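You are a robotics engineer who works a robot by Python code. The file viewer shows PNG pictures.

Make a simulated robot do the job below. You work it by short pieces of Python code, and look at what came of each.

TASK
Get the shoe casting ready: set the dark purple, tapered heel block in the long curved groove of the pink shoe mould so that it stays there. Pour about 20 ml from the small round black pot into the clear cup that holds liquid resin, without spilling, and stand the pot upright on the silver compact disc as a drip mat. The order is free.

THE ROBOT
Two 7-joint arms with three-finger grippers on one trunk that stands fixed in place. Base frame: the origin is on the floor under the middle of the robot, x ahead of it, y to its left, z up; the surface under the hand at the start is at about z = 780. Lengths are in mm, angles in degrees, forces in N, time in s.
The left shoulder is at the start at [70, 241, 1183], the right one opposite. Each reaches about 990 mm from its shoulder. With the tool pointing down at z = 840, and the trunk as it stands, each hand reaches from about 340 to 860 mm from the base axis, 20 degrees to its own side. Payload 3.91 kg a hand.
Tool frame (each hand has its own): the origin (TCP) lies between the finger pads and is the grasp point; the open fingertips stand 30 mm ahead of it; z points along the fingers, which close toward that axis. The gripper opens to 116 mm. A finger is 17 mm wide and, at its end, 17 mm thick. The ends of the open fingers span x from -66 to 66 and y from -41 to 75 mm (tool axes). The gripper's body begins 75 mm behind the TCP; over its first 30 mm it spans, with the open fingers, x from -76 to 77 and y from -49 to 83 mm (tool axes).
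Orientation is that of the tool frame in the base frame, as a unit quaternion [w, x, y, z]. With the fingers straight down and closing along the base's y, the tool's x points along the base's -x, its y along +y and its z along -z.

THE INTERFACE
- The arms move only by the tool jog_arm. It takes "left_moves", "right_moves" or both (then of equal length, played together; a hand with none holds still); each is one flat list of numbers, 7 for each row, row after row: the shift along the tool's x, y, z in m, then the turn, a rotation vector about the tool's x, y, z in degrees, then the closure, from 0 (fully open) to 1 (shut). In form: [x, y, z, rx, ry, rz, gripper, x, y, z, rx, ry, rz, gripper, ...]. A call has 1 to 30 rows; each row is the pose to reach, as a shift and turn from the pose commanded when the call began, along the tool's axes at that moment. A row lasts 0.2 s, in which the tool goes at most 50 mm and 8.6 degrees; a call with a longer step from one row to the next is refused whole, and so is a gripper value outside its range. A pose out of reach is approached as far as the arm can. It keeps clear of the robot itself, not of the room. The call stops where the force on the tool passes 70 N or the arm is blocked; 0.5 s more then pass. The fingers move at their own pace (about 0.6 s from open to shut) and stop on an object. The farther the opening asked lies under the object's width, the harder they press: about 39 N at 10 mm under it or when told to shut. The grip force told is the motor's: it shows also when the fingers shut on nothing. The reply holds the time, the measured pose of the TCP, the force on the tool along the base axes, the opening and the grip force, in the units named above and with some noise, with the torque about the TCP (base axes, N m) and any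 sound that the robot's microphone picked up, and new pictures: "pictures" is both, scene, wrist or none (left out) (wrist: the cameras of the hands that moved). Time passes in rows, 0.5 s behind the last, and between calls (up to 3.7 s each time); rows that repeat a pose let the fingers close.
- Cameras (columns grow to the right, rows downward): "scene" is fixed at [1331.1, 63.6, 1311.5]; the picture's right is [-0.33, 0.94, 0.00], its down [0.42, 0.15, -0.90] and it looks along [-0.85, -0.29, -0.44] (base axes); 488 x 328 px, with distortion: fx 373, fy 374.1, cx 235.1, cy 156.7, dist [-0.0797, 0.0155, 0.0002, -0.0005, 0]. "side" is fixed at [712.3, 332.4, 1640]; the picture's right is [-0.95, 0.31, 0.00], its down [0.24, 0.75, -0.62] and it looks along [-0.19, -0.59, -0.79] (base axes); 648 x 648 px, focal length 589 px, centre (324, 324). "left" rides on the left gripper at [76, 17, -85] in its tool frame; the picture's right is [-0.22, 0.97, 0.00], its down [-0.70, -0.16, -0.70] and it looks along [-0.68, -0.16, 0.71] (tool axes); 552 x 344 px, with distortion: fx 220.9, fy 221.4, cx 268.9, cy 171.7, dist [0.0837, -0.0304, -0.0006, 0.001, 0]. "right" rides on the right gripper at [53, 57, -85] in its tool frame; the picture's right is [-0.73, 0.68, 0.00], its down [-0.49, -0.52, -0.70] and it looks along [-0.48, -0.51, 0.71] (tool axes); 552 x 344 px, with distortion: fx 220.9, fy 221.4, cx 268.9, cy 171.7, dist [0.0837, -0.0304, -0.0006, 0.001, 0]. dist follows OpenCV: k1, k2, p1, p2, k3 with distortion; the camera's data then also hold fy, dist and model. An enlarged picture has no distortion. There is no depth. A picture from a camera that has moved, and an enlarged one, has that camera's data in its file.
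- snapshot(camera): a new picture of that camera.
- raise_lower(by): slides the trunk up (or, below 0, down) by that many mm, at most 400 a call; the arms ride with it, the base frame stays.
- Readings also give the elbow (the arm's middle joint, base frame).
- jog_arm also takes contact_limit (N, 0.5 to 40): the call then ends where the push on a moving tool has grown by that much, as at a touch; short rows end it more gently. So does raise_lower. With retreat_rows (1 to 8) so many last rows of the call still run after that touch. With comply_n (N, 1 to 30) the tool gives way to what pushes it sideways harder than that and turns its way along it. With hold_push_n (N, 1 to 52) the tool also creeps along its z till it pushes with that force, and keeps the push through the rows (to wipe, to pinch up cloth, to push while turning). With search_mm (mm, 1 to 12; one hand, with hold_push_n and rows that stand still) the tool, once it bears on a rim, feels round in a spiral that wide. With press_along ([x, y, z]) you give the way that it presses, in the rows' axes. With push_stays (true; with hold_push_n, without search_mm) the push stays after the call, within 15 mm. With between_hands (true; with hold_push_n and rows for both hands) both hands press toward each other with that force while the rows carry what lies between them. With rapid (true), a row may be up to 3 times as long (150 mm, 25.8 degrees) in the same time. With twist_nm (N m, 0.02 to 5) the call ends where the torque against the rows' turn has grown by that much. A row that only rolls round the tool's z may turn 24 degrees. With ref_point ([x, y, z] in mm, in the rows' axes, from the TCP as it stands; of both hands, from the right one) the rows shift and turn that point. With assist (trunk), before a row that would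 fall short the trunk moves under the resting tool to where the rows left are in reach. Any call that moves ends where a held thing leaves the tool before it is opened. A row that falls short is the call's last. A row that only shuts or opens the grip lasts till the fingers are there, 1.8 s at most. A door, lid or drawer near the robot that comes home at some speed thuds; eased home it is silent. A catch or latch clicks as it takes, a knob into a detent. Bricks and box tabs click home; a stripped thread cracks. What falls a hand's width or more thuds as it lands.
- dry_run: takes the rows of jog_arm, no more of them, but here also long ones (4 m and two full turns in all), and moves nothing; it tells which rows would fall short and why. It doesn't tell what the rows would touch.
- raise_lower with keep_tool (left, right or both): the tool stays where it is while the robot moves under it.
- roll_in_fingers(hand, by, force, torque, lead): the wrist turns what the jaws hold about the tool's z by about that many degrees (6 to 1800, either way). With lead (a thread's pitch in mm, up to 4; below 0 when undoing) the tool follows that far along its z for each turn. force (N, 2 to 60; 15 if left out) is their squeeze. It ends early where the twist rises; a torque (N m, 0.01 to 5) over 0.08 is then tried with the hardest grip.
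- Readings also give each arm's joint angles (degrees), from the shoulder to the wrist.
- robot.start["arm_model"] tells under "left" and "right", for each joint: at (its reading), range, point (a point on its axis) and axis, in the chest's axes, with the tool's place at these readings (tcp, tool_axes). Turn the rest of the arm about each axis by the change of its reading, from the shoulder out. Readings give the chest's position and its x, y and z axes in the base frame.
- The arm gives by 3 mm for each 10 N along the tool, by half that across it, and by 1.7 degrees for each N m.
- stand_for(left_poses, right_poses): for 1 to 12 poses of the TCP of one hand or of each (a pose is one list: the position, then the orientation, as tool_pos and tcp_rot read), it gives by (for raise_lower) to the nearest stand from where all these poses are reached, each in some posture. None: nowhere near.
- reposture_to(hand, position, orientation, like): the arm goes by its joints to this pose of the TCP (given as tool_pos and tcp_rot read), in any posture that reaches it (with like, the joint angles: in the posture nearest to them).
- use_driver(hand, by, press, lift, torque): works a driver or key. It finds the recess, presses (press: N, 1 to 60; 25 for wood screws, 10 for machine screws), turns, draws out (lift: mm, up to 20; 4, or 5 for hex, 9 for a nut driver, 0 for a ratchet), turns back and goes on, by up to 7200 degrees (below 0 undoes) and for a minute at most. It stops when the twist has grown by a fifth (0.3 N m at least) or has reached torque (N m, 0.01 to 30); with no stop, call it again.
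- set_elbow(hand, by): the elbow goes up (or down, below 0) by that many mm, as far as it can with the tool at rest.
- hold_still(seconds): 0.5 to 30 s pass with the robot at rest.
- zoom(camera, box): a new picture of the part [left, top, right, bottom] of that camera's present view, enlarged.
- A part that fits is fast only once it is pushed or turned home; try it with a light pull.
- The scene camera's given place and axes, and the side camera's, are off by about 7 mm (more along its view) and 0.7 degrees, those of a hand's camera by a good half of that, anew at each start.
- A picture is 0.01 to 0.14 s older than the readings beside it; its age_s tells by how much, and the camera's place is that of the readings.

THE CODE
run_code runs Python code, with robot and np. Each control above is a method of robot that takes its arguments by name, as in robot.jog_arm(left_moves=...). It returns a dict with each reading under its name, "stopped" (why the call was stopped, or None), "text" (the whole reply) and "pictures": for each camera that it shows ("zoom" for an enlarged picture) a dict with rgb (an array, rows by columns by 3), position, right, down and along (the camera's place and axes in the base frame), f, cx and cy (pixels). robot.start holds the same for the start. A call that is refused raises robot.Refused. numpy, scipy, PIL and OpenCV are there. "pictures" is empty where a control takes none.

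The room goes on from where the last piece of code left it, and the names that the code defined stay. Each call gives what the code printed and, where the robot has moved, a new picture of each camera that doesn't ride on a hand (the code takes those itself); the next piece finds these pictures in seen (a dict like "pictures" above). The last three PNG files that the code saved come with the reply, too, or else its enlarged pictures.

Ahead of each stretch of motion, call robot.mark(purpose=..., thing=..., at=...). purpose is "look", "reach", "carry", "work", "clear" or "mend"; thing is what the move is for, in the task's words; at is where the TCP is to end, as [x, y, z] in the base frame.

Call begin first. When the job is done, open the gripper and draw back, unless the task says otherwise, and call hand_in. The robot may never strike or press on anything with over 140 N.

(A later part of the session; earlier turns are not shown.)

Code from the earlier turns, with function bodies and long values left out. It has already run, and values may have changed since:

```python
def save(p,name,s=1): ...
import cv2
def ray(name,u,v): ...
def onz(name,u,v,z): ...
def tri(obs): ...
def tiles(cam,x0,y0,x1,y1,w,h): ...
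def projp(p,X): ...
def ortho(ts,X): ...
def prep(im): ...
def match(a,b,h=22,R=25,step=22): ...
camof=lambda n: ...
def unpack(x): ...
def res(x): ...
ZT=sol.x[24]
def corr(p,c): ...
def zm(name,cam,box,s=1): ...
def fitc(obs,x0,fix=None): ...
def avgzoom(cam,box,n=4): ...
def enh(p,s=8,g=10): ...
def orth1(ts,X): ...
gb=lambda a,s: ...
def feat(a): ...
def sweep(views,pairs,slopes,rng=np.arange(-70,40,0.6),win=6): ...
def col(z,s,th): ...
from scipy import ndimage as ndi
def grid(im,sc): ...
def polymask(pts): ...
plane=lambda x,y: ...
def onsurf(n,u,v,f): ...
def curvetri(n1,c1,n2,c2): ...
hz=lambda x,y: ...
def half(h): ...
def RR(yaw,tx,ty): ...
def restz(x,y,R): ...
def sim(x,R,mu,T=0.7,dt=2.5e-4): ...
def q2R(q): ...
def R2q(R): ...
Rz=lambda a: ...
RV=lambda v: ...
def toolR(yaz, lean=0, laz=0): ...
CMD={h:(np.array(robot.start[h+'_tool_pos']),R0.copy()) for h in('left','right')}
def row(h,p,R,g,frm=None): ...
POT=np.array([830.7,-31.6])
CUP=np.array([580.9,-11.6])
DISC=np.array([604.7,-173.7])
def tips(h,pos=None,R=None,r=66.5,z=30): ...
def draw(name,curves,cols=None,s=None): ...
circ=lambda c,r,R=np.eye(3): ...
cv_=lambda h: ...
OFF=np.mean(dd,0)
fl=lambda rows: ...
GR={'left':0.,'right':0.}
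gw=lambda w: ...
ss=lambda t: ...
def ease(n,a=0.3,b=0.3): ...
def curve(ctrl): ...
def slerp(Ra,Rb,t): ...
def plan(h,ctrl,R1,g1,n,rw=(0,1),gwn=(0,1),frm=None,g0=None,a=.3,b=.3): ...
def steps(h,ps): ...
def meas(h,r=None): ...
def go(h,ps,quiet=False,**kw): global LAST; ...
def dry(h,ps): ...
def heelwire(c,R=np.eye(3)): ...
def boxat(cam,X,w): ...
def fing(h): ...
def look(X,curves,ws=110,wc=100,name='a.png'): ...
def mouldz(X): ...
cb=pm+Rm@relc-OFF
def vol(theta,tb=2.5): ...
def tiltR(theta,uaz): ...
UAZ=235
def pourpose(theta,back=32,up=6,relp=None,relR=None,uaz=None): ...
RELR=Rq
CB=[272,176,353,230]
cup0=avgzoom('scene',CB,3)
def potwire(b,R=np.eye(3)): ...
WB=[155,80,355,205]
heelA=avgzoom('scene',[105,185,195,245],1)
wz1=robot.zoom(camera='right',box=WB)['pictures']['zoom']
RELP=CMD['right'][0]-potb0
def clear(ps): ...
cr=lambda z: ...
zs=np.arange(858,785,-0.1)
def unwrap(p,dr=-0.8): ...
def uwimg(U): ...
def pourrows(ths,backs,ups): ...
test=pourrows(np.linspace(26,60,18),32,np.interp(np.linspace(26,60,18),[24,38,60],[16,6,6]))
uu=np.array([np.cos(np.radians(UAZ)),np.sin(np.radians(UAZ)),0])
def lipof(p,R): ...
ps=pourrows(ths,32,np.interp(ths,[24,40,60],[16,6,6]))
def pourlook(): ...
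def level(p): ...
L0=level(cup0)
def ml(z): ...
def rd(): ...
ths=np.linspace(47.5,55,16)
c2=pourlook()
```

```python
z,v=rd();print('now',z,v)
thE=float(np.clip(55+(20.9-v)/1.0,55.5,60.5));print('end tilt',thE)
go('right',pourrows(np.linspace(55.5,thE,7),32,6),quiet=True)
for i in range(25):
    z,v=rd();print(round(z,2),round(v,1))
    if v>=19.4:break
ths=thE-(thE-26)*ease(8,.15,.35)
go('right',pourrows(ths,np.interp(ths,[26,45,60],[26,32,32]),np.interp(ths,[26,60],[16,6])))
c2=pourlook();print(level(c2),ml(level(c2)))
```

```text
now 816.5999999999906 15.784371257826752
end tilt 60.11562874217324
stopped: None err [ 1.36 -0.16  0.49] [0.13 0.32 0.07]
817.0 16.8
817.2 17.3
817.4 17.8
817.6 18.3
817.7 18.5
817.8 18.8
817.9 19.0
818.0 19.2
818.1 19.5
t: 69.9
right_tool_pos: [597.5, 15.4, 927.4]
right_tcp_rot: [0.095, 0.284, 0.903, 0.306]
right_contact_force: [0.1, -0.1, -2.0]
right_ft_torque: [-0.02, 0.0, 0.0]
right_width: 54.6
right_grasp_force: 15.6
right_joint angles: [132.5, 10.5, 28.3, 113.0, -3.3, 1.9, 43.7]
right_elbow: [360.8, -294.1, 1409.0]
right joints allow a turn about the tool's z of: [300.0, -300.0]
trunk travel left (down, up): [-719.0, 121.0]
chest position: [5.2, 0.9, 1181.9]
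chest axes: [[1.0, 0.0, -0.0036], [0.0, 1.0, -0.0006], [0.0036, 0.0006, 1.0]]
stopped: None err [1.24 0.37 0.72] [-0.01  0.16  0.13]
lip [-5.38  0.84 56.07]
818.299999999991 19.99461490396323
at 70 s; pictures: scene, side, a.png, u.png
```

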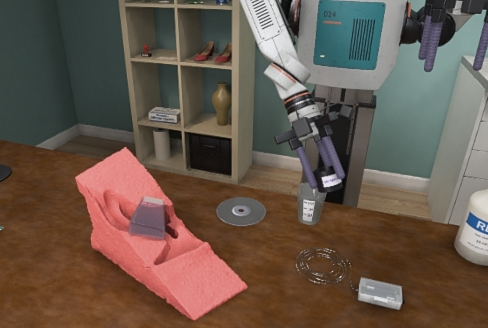

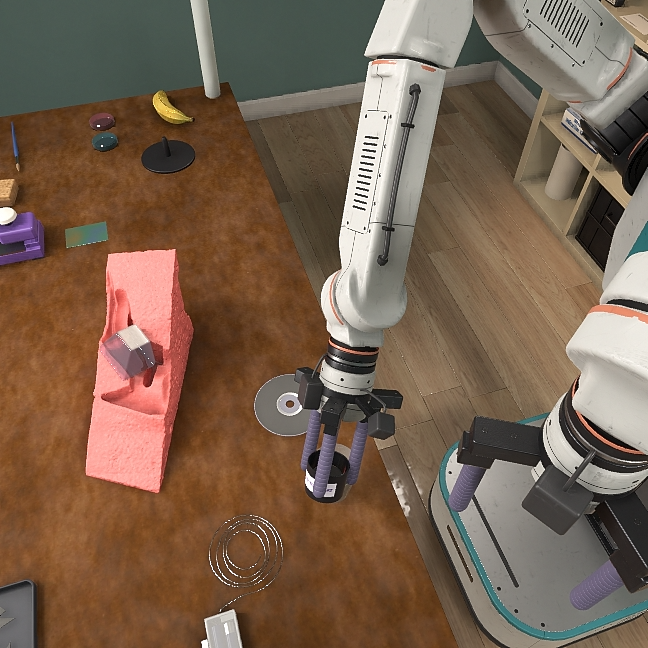

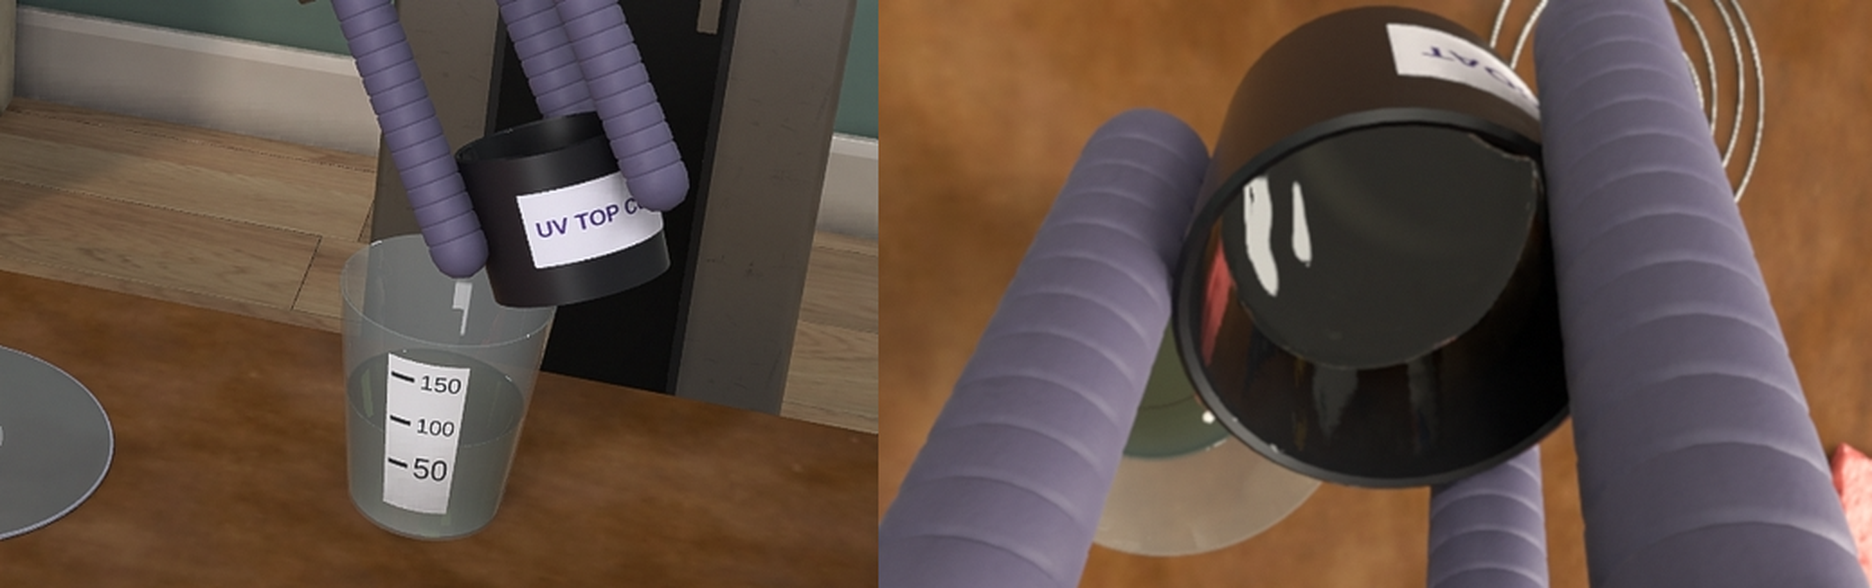

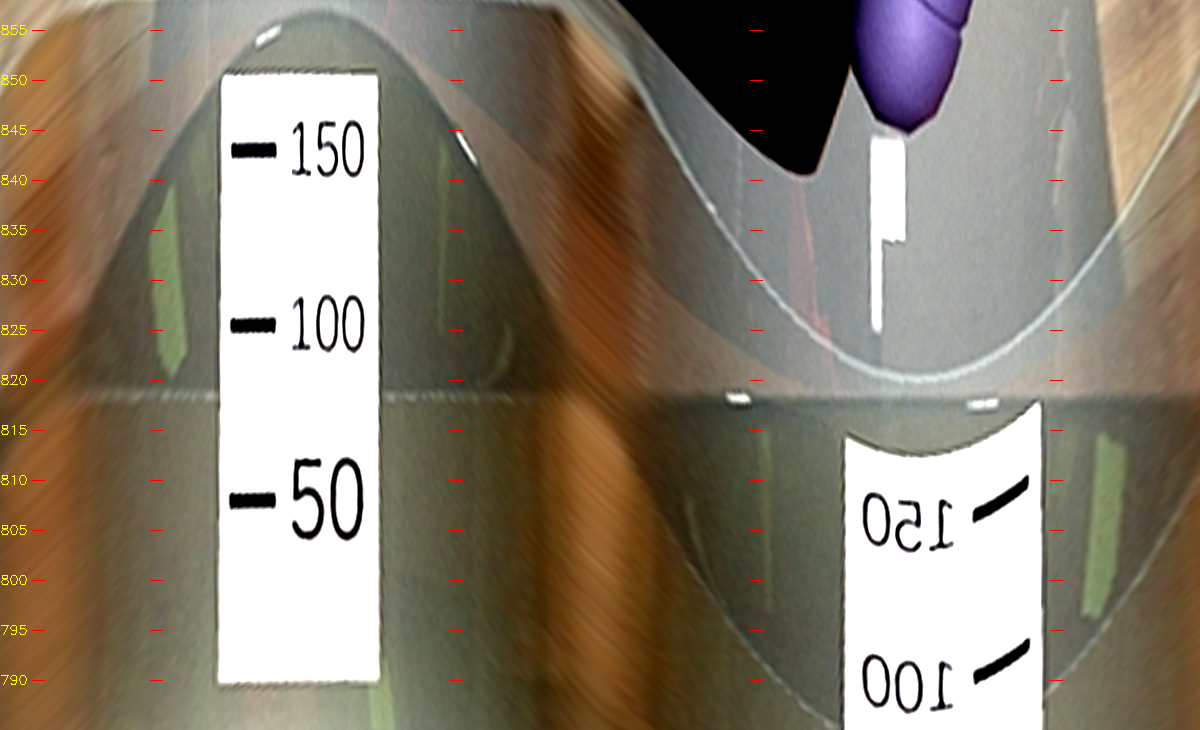

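```python
p,R=CMD['right'];Rw=R@RELR.T;b0=p-Rw@RELP
bd=np.array([*DISC,ZT+1.3])+OFF+[-0.5,0,0]
f,L=curve([b0,b0+[0,-25,14],[bd[0],bd[1]+5,900],bd+[0,0,12]])
ps=[]
for s in ease(17,.3,.4):
    Rw=tiltR(26-27*ss(s/.45),UAZ)@Rz(UAZ-195);ps.append((f(s)+Rw@RELP,Rw@RELR,GR['right']))
print(clear(ps),steps('right',ps))
pD=bd+Rw@RELP;RD=Rw@RELR
d=robot.dry_run(right_moves=fl([row('right',*q) for q in ps+[(pD-[0,0,4],RD,GR['right'])]]));print(d['text'])
if 'every row' in d['text'] and min(min(c) for c in clear(ps))>12 and steps('right',ps)[1]<8.5:
    robot.mark(purpose='carry',thing='small round black pot',at=pD.tolist())
    r=go('right',ps,quiet=True)
    if not r['stopped']:
        go('right',plan('right',[pD-[0,0,3]],RD,GR['right'],9,a=.1,b=.6),contact_limit=2)
    look(bd+[0,0,20],potwire(bd-OFF),110,90)
    wz3=robot.zoom(camera='right',box=WB)['pictures']['zoom'];save(np.hstack([wz1['rgb'],wz3['rgb']]),'w.png',1.5)
```

```text
[(19, 32), (22, 34), (26, 39), (29, 45), (34, 50), (40, 50), (43, 57), (53, 68), (66, 77), (79, 81), (90, 84), (96, 88), (98, 91), (100, 94), (102, 96), (103, 97), (104, 97)] (np.float64(24.54598179389788), np.float64(7.749030689517955))
every row is in reach
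stopped: None err [0.26 1.45 0.82] [0.27 0.21 0.09]
t: 79.8
right_tool_pos: [602.5, -169.4, 825.6]
right_tcp_rot: [0.025, 0.299, 0.95, 0.089]
right_contact_force: [0.2, 0.1, -0.1]
right_ft_torque: [-0.01, -0.02, -0.01]
right_width: 54.6
right_grasp_force: 15.7
right_joint angles: [127.5, 5.5, 9.1, 102.8, 0.1, -22.1, 46.2]
right_elbow: [382.3, -272.4, 1380.3]
right joints allow a turn about the tool's z of: [170.0, -280.0]
trunk travel left (down, up): [-719.0, 121.0]
chest position: [5.4, 0.7, 1181.9]
chest axes: [[1.0, 0.0, -0.0038], [0.0, 1.0, -0.0004], [0.0038, 0.0004, 1.0]]
stopped in row 7 (right hand): the force on the tool changed by as much as was asked; the commanded pose now lies on the row's line, as far along as the tool got
stopped: stopped in row 7 (right hand): the force on the tool changed by as much as was asked; the commanded pose now lies on the row's line, as far along as the tool got err [-0.34  1.55  3.82] [0.27 0.21 0.09]
at 81 s; pictures: scene, side, a.png, w.png
```

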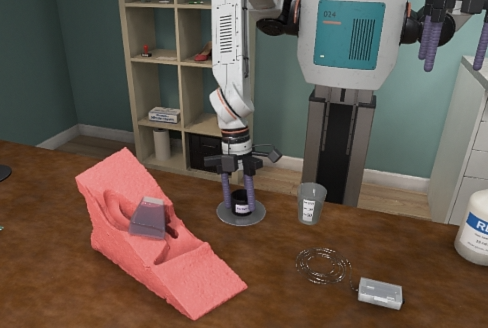

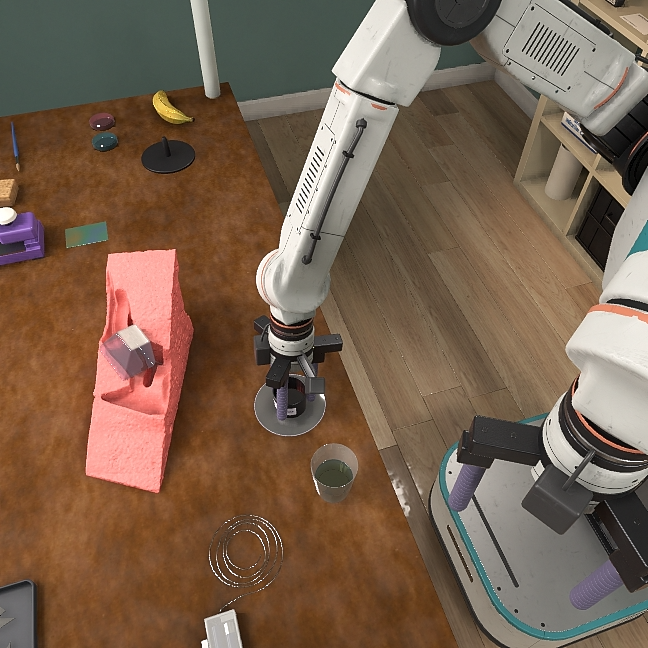

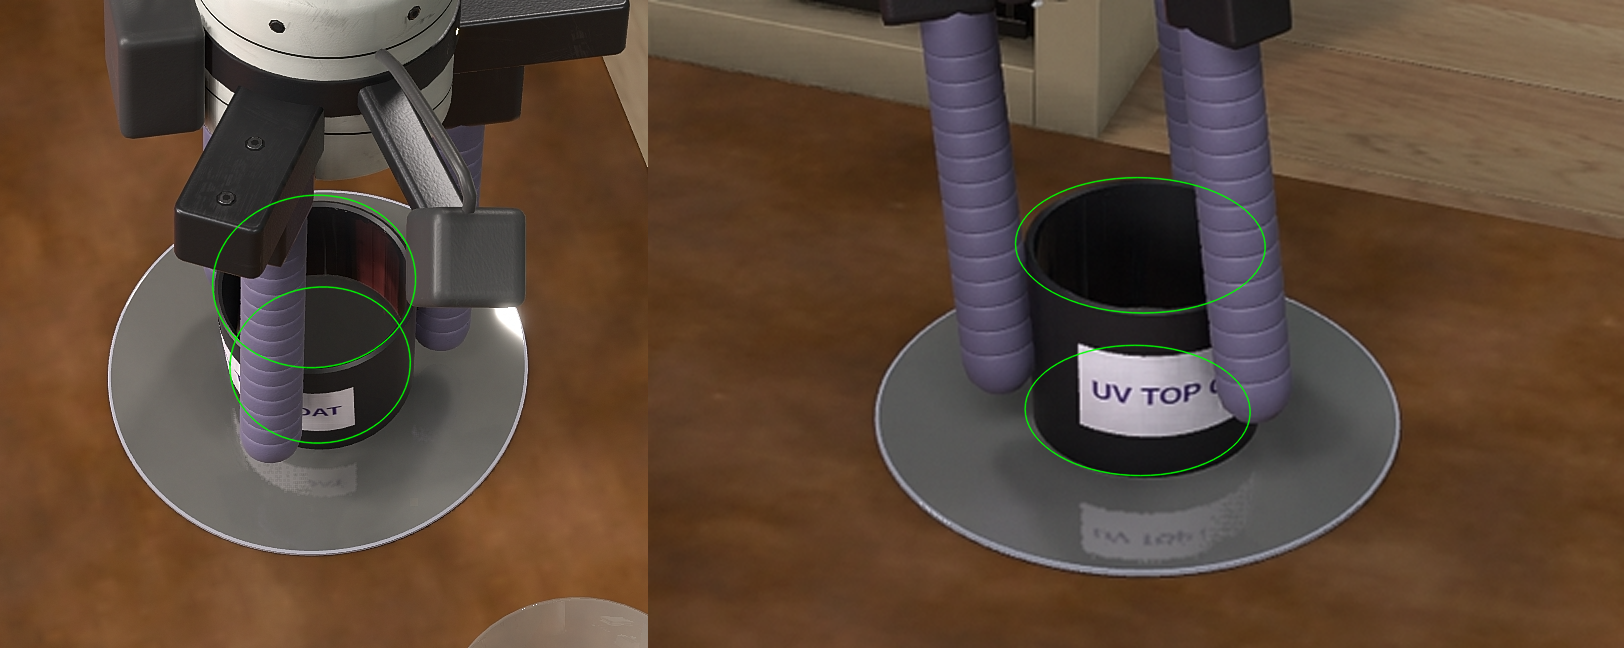

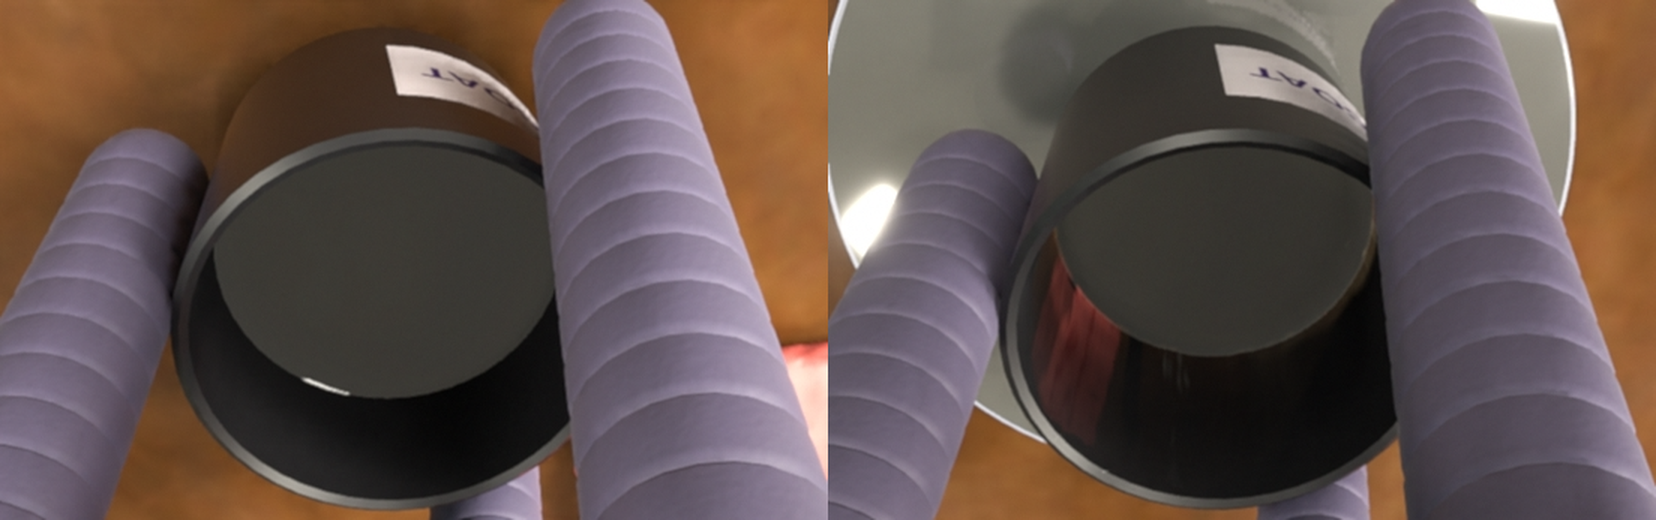

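```python
p,R=CMD['right'];END=np.array([545.,-260,1040])
ps=[(p,R,gw(w)) for w in(60,72,86)]+plan('right',[p-R[:,2]*130,END],R,0,13,g0=gw(86),gwn=(0,.4))
robot.mark(purpose='clear',thing='small round black pot',at=END.tolist())
go('right',ps)
heelB=avgzoom('scene',[105,185,195,245],1)
look((bd+[*CUP,820])/2+[0,0,10],[],200,150,'a.png')
look(cb,[],200,170,'b.png')
zm('s_pot2','side',boxat('side',bd+[0,0,25],108),1.5)
print('cup',rd())
ga,gb_=[cv2.cvtColor(h['rgb'],cv2.COLOR_RGB2GRAY).astype(np.float32)[70:290,150:330] for h in(heelA,heelB)]
print('heel shift px',cv2.phaseCorrelate(ga,gb_))
```

```text
t: 85.6
right_tool_pos: [545.6, -259.9, 1039.6]
right_tcp_rot: [0.026, 0.299, 0.95, 0.088]
right_contact_force: [-0.5, 0.0, -0.2]
right_ft_torque: [-0.01, -0.02, 0.01]
right_width: 116.2
right_grasp_force: 0.0
right_joint angles: [160.9, 15.1, 1.0, 115.9, 3.6, -45.9, 48.3]
right_elbow: [219.3, -338.4, 1512.4]
right joints allow a turn about the tool's z of: [160.0, -280.0]
trunk travel left (down, up): [-719.0, 121.0]
chest position: [4.1, -0.8, 1181.4]
chest axes: [[1.0, 0.0, -0.003], [0.0, 1.0, 0.0], [0.003, 0.0, 1.0]]
stopped: None err [ 0.6  0.1 -0.4] [-0.14 -0.07 -0.01]
cup (np.float64(818.299999999991), np.float64(19.99461490396323))
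heel shift px ((-0.046548694237188215, 0.46301617762144076), 0.9360279687010211)
at 86 s; pictures: scene, side, a.png, b.png, s_pot2.png
```

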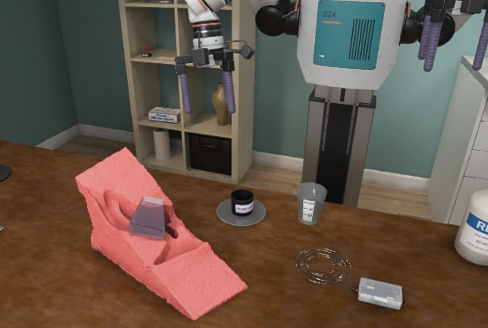

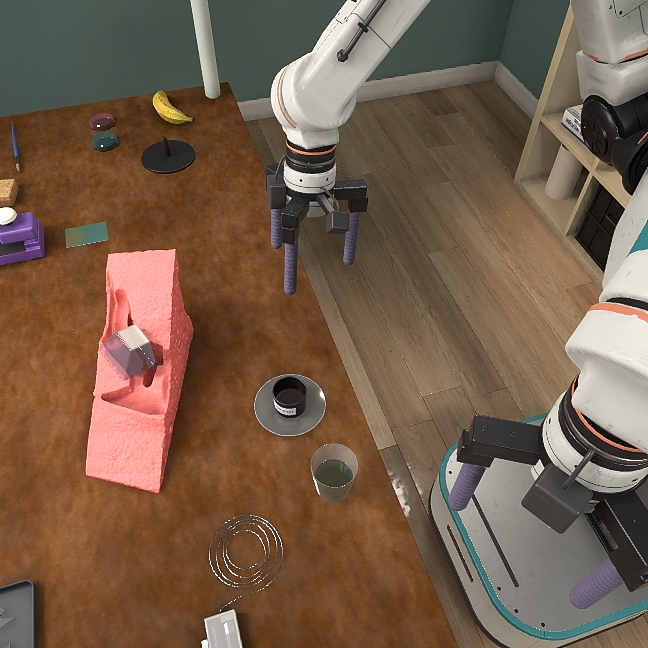

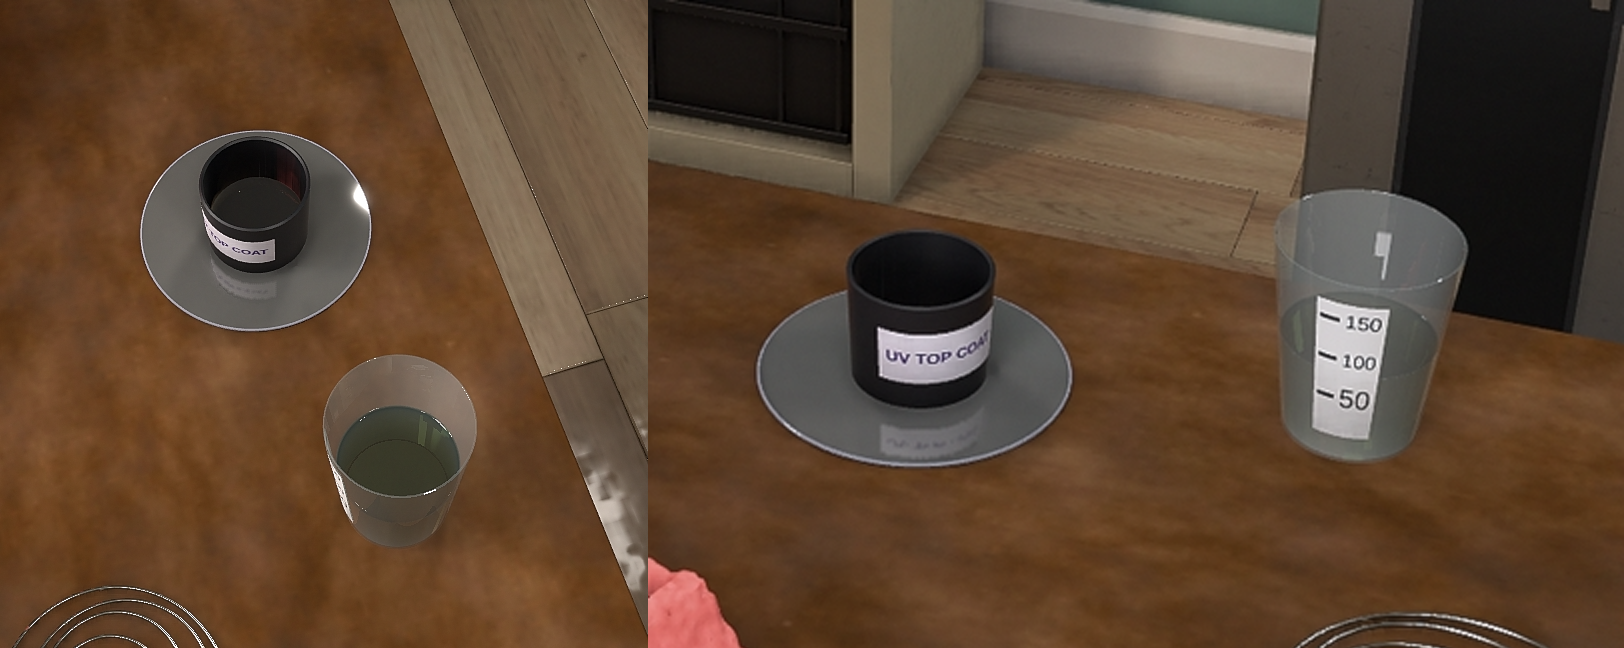

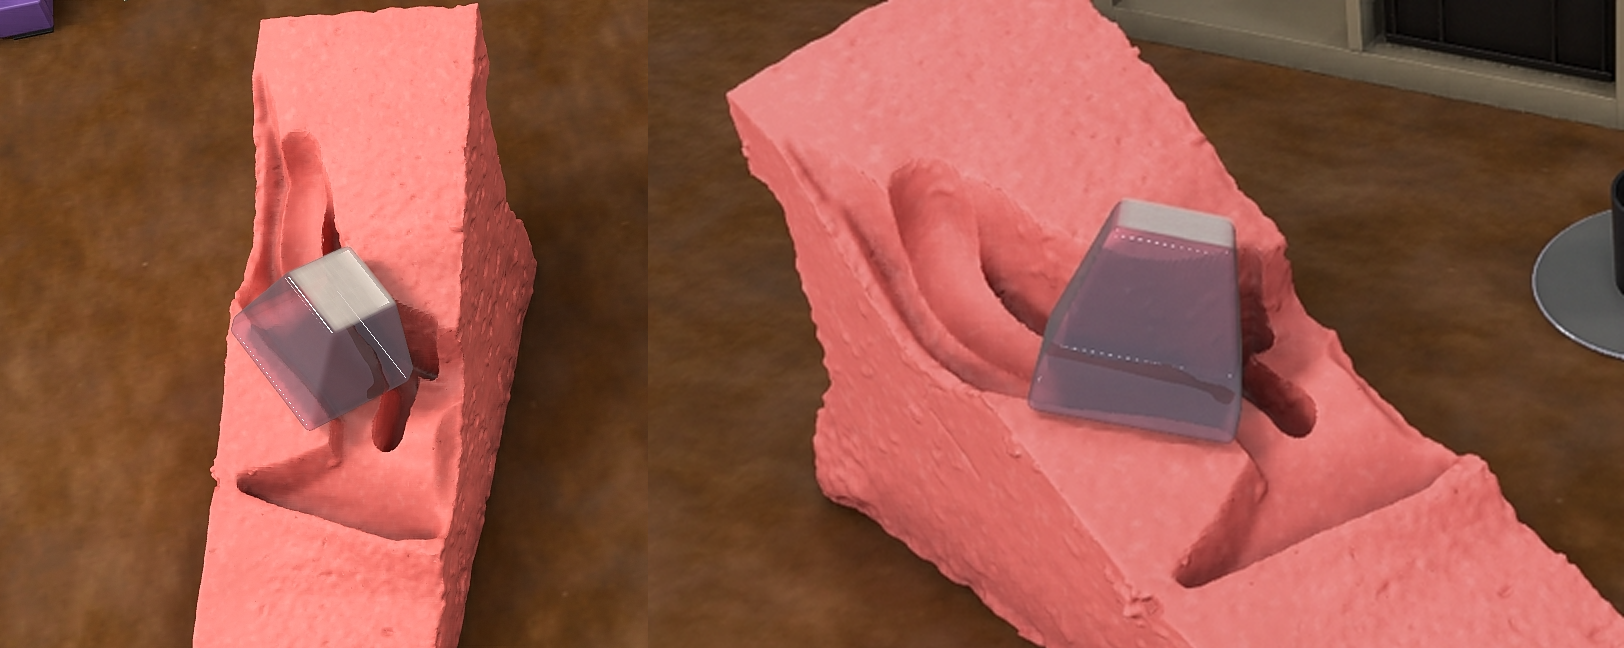

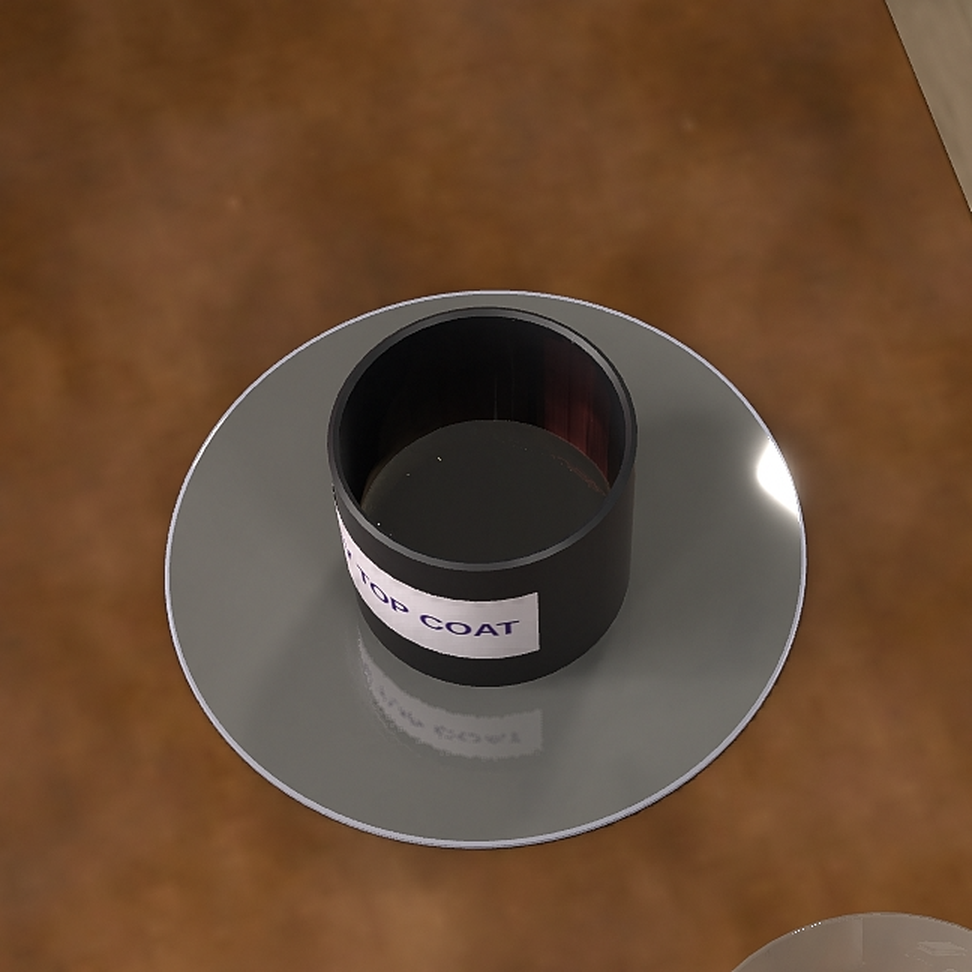

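```python
c=np.mean([onz('s_pot2',u,v,825.4) for u,v in[(328,440),(637,433),(487,306),(478,571)]],0);print(c,'disc',DISC)
for z in np.arange(789,797,1.):
    print(z,round(23.7+2.2*(z-780.6)/45,1),[round(float(np.linalg.norm(onz('s_pot2',u,v,z)[:2]-c[:2])),1) for u,v in[(495,420),(420,438),(570,447)]],'left the pot',round(np.pi*24.55**2*(22.9-(z-780.6))/1000,1))
```

```text
[ 604.19 -171.89  825.4 ] disc [ 604.7 -173.7]
789.0 24.1 [26.5, 26.4, 25.1] left the pot 27.5
790.0 24.2 [25.8, 25.8, 24.6] left the pot 25.6
791.0 24.2 [25.2, 25.3, 24.1] left the pot 23.7
792.0 24.3 [24.6, 24.7, 23.6] left the pot 21.8
793.0 24.3 [23.9, 24.1, 23.2] left the pot 19.9
794.0 24.4 [23.3, 23.6, 22.7] left the pot 18.0
795.0 24.4 [22.7, 23.0, 22.3] left the pot 16.1
796.0 24.5 [22.0, 22.5, 21.8] left the pot 14.2
at 86 s; pictures: none, as the robot has not moved
```

Request:
hand_in()

```text
Handed in.
```

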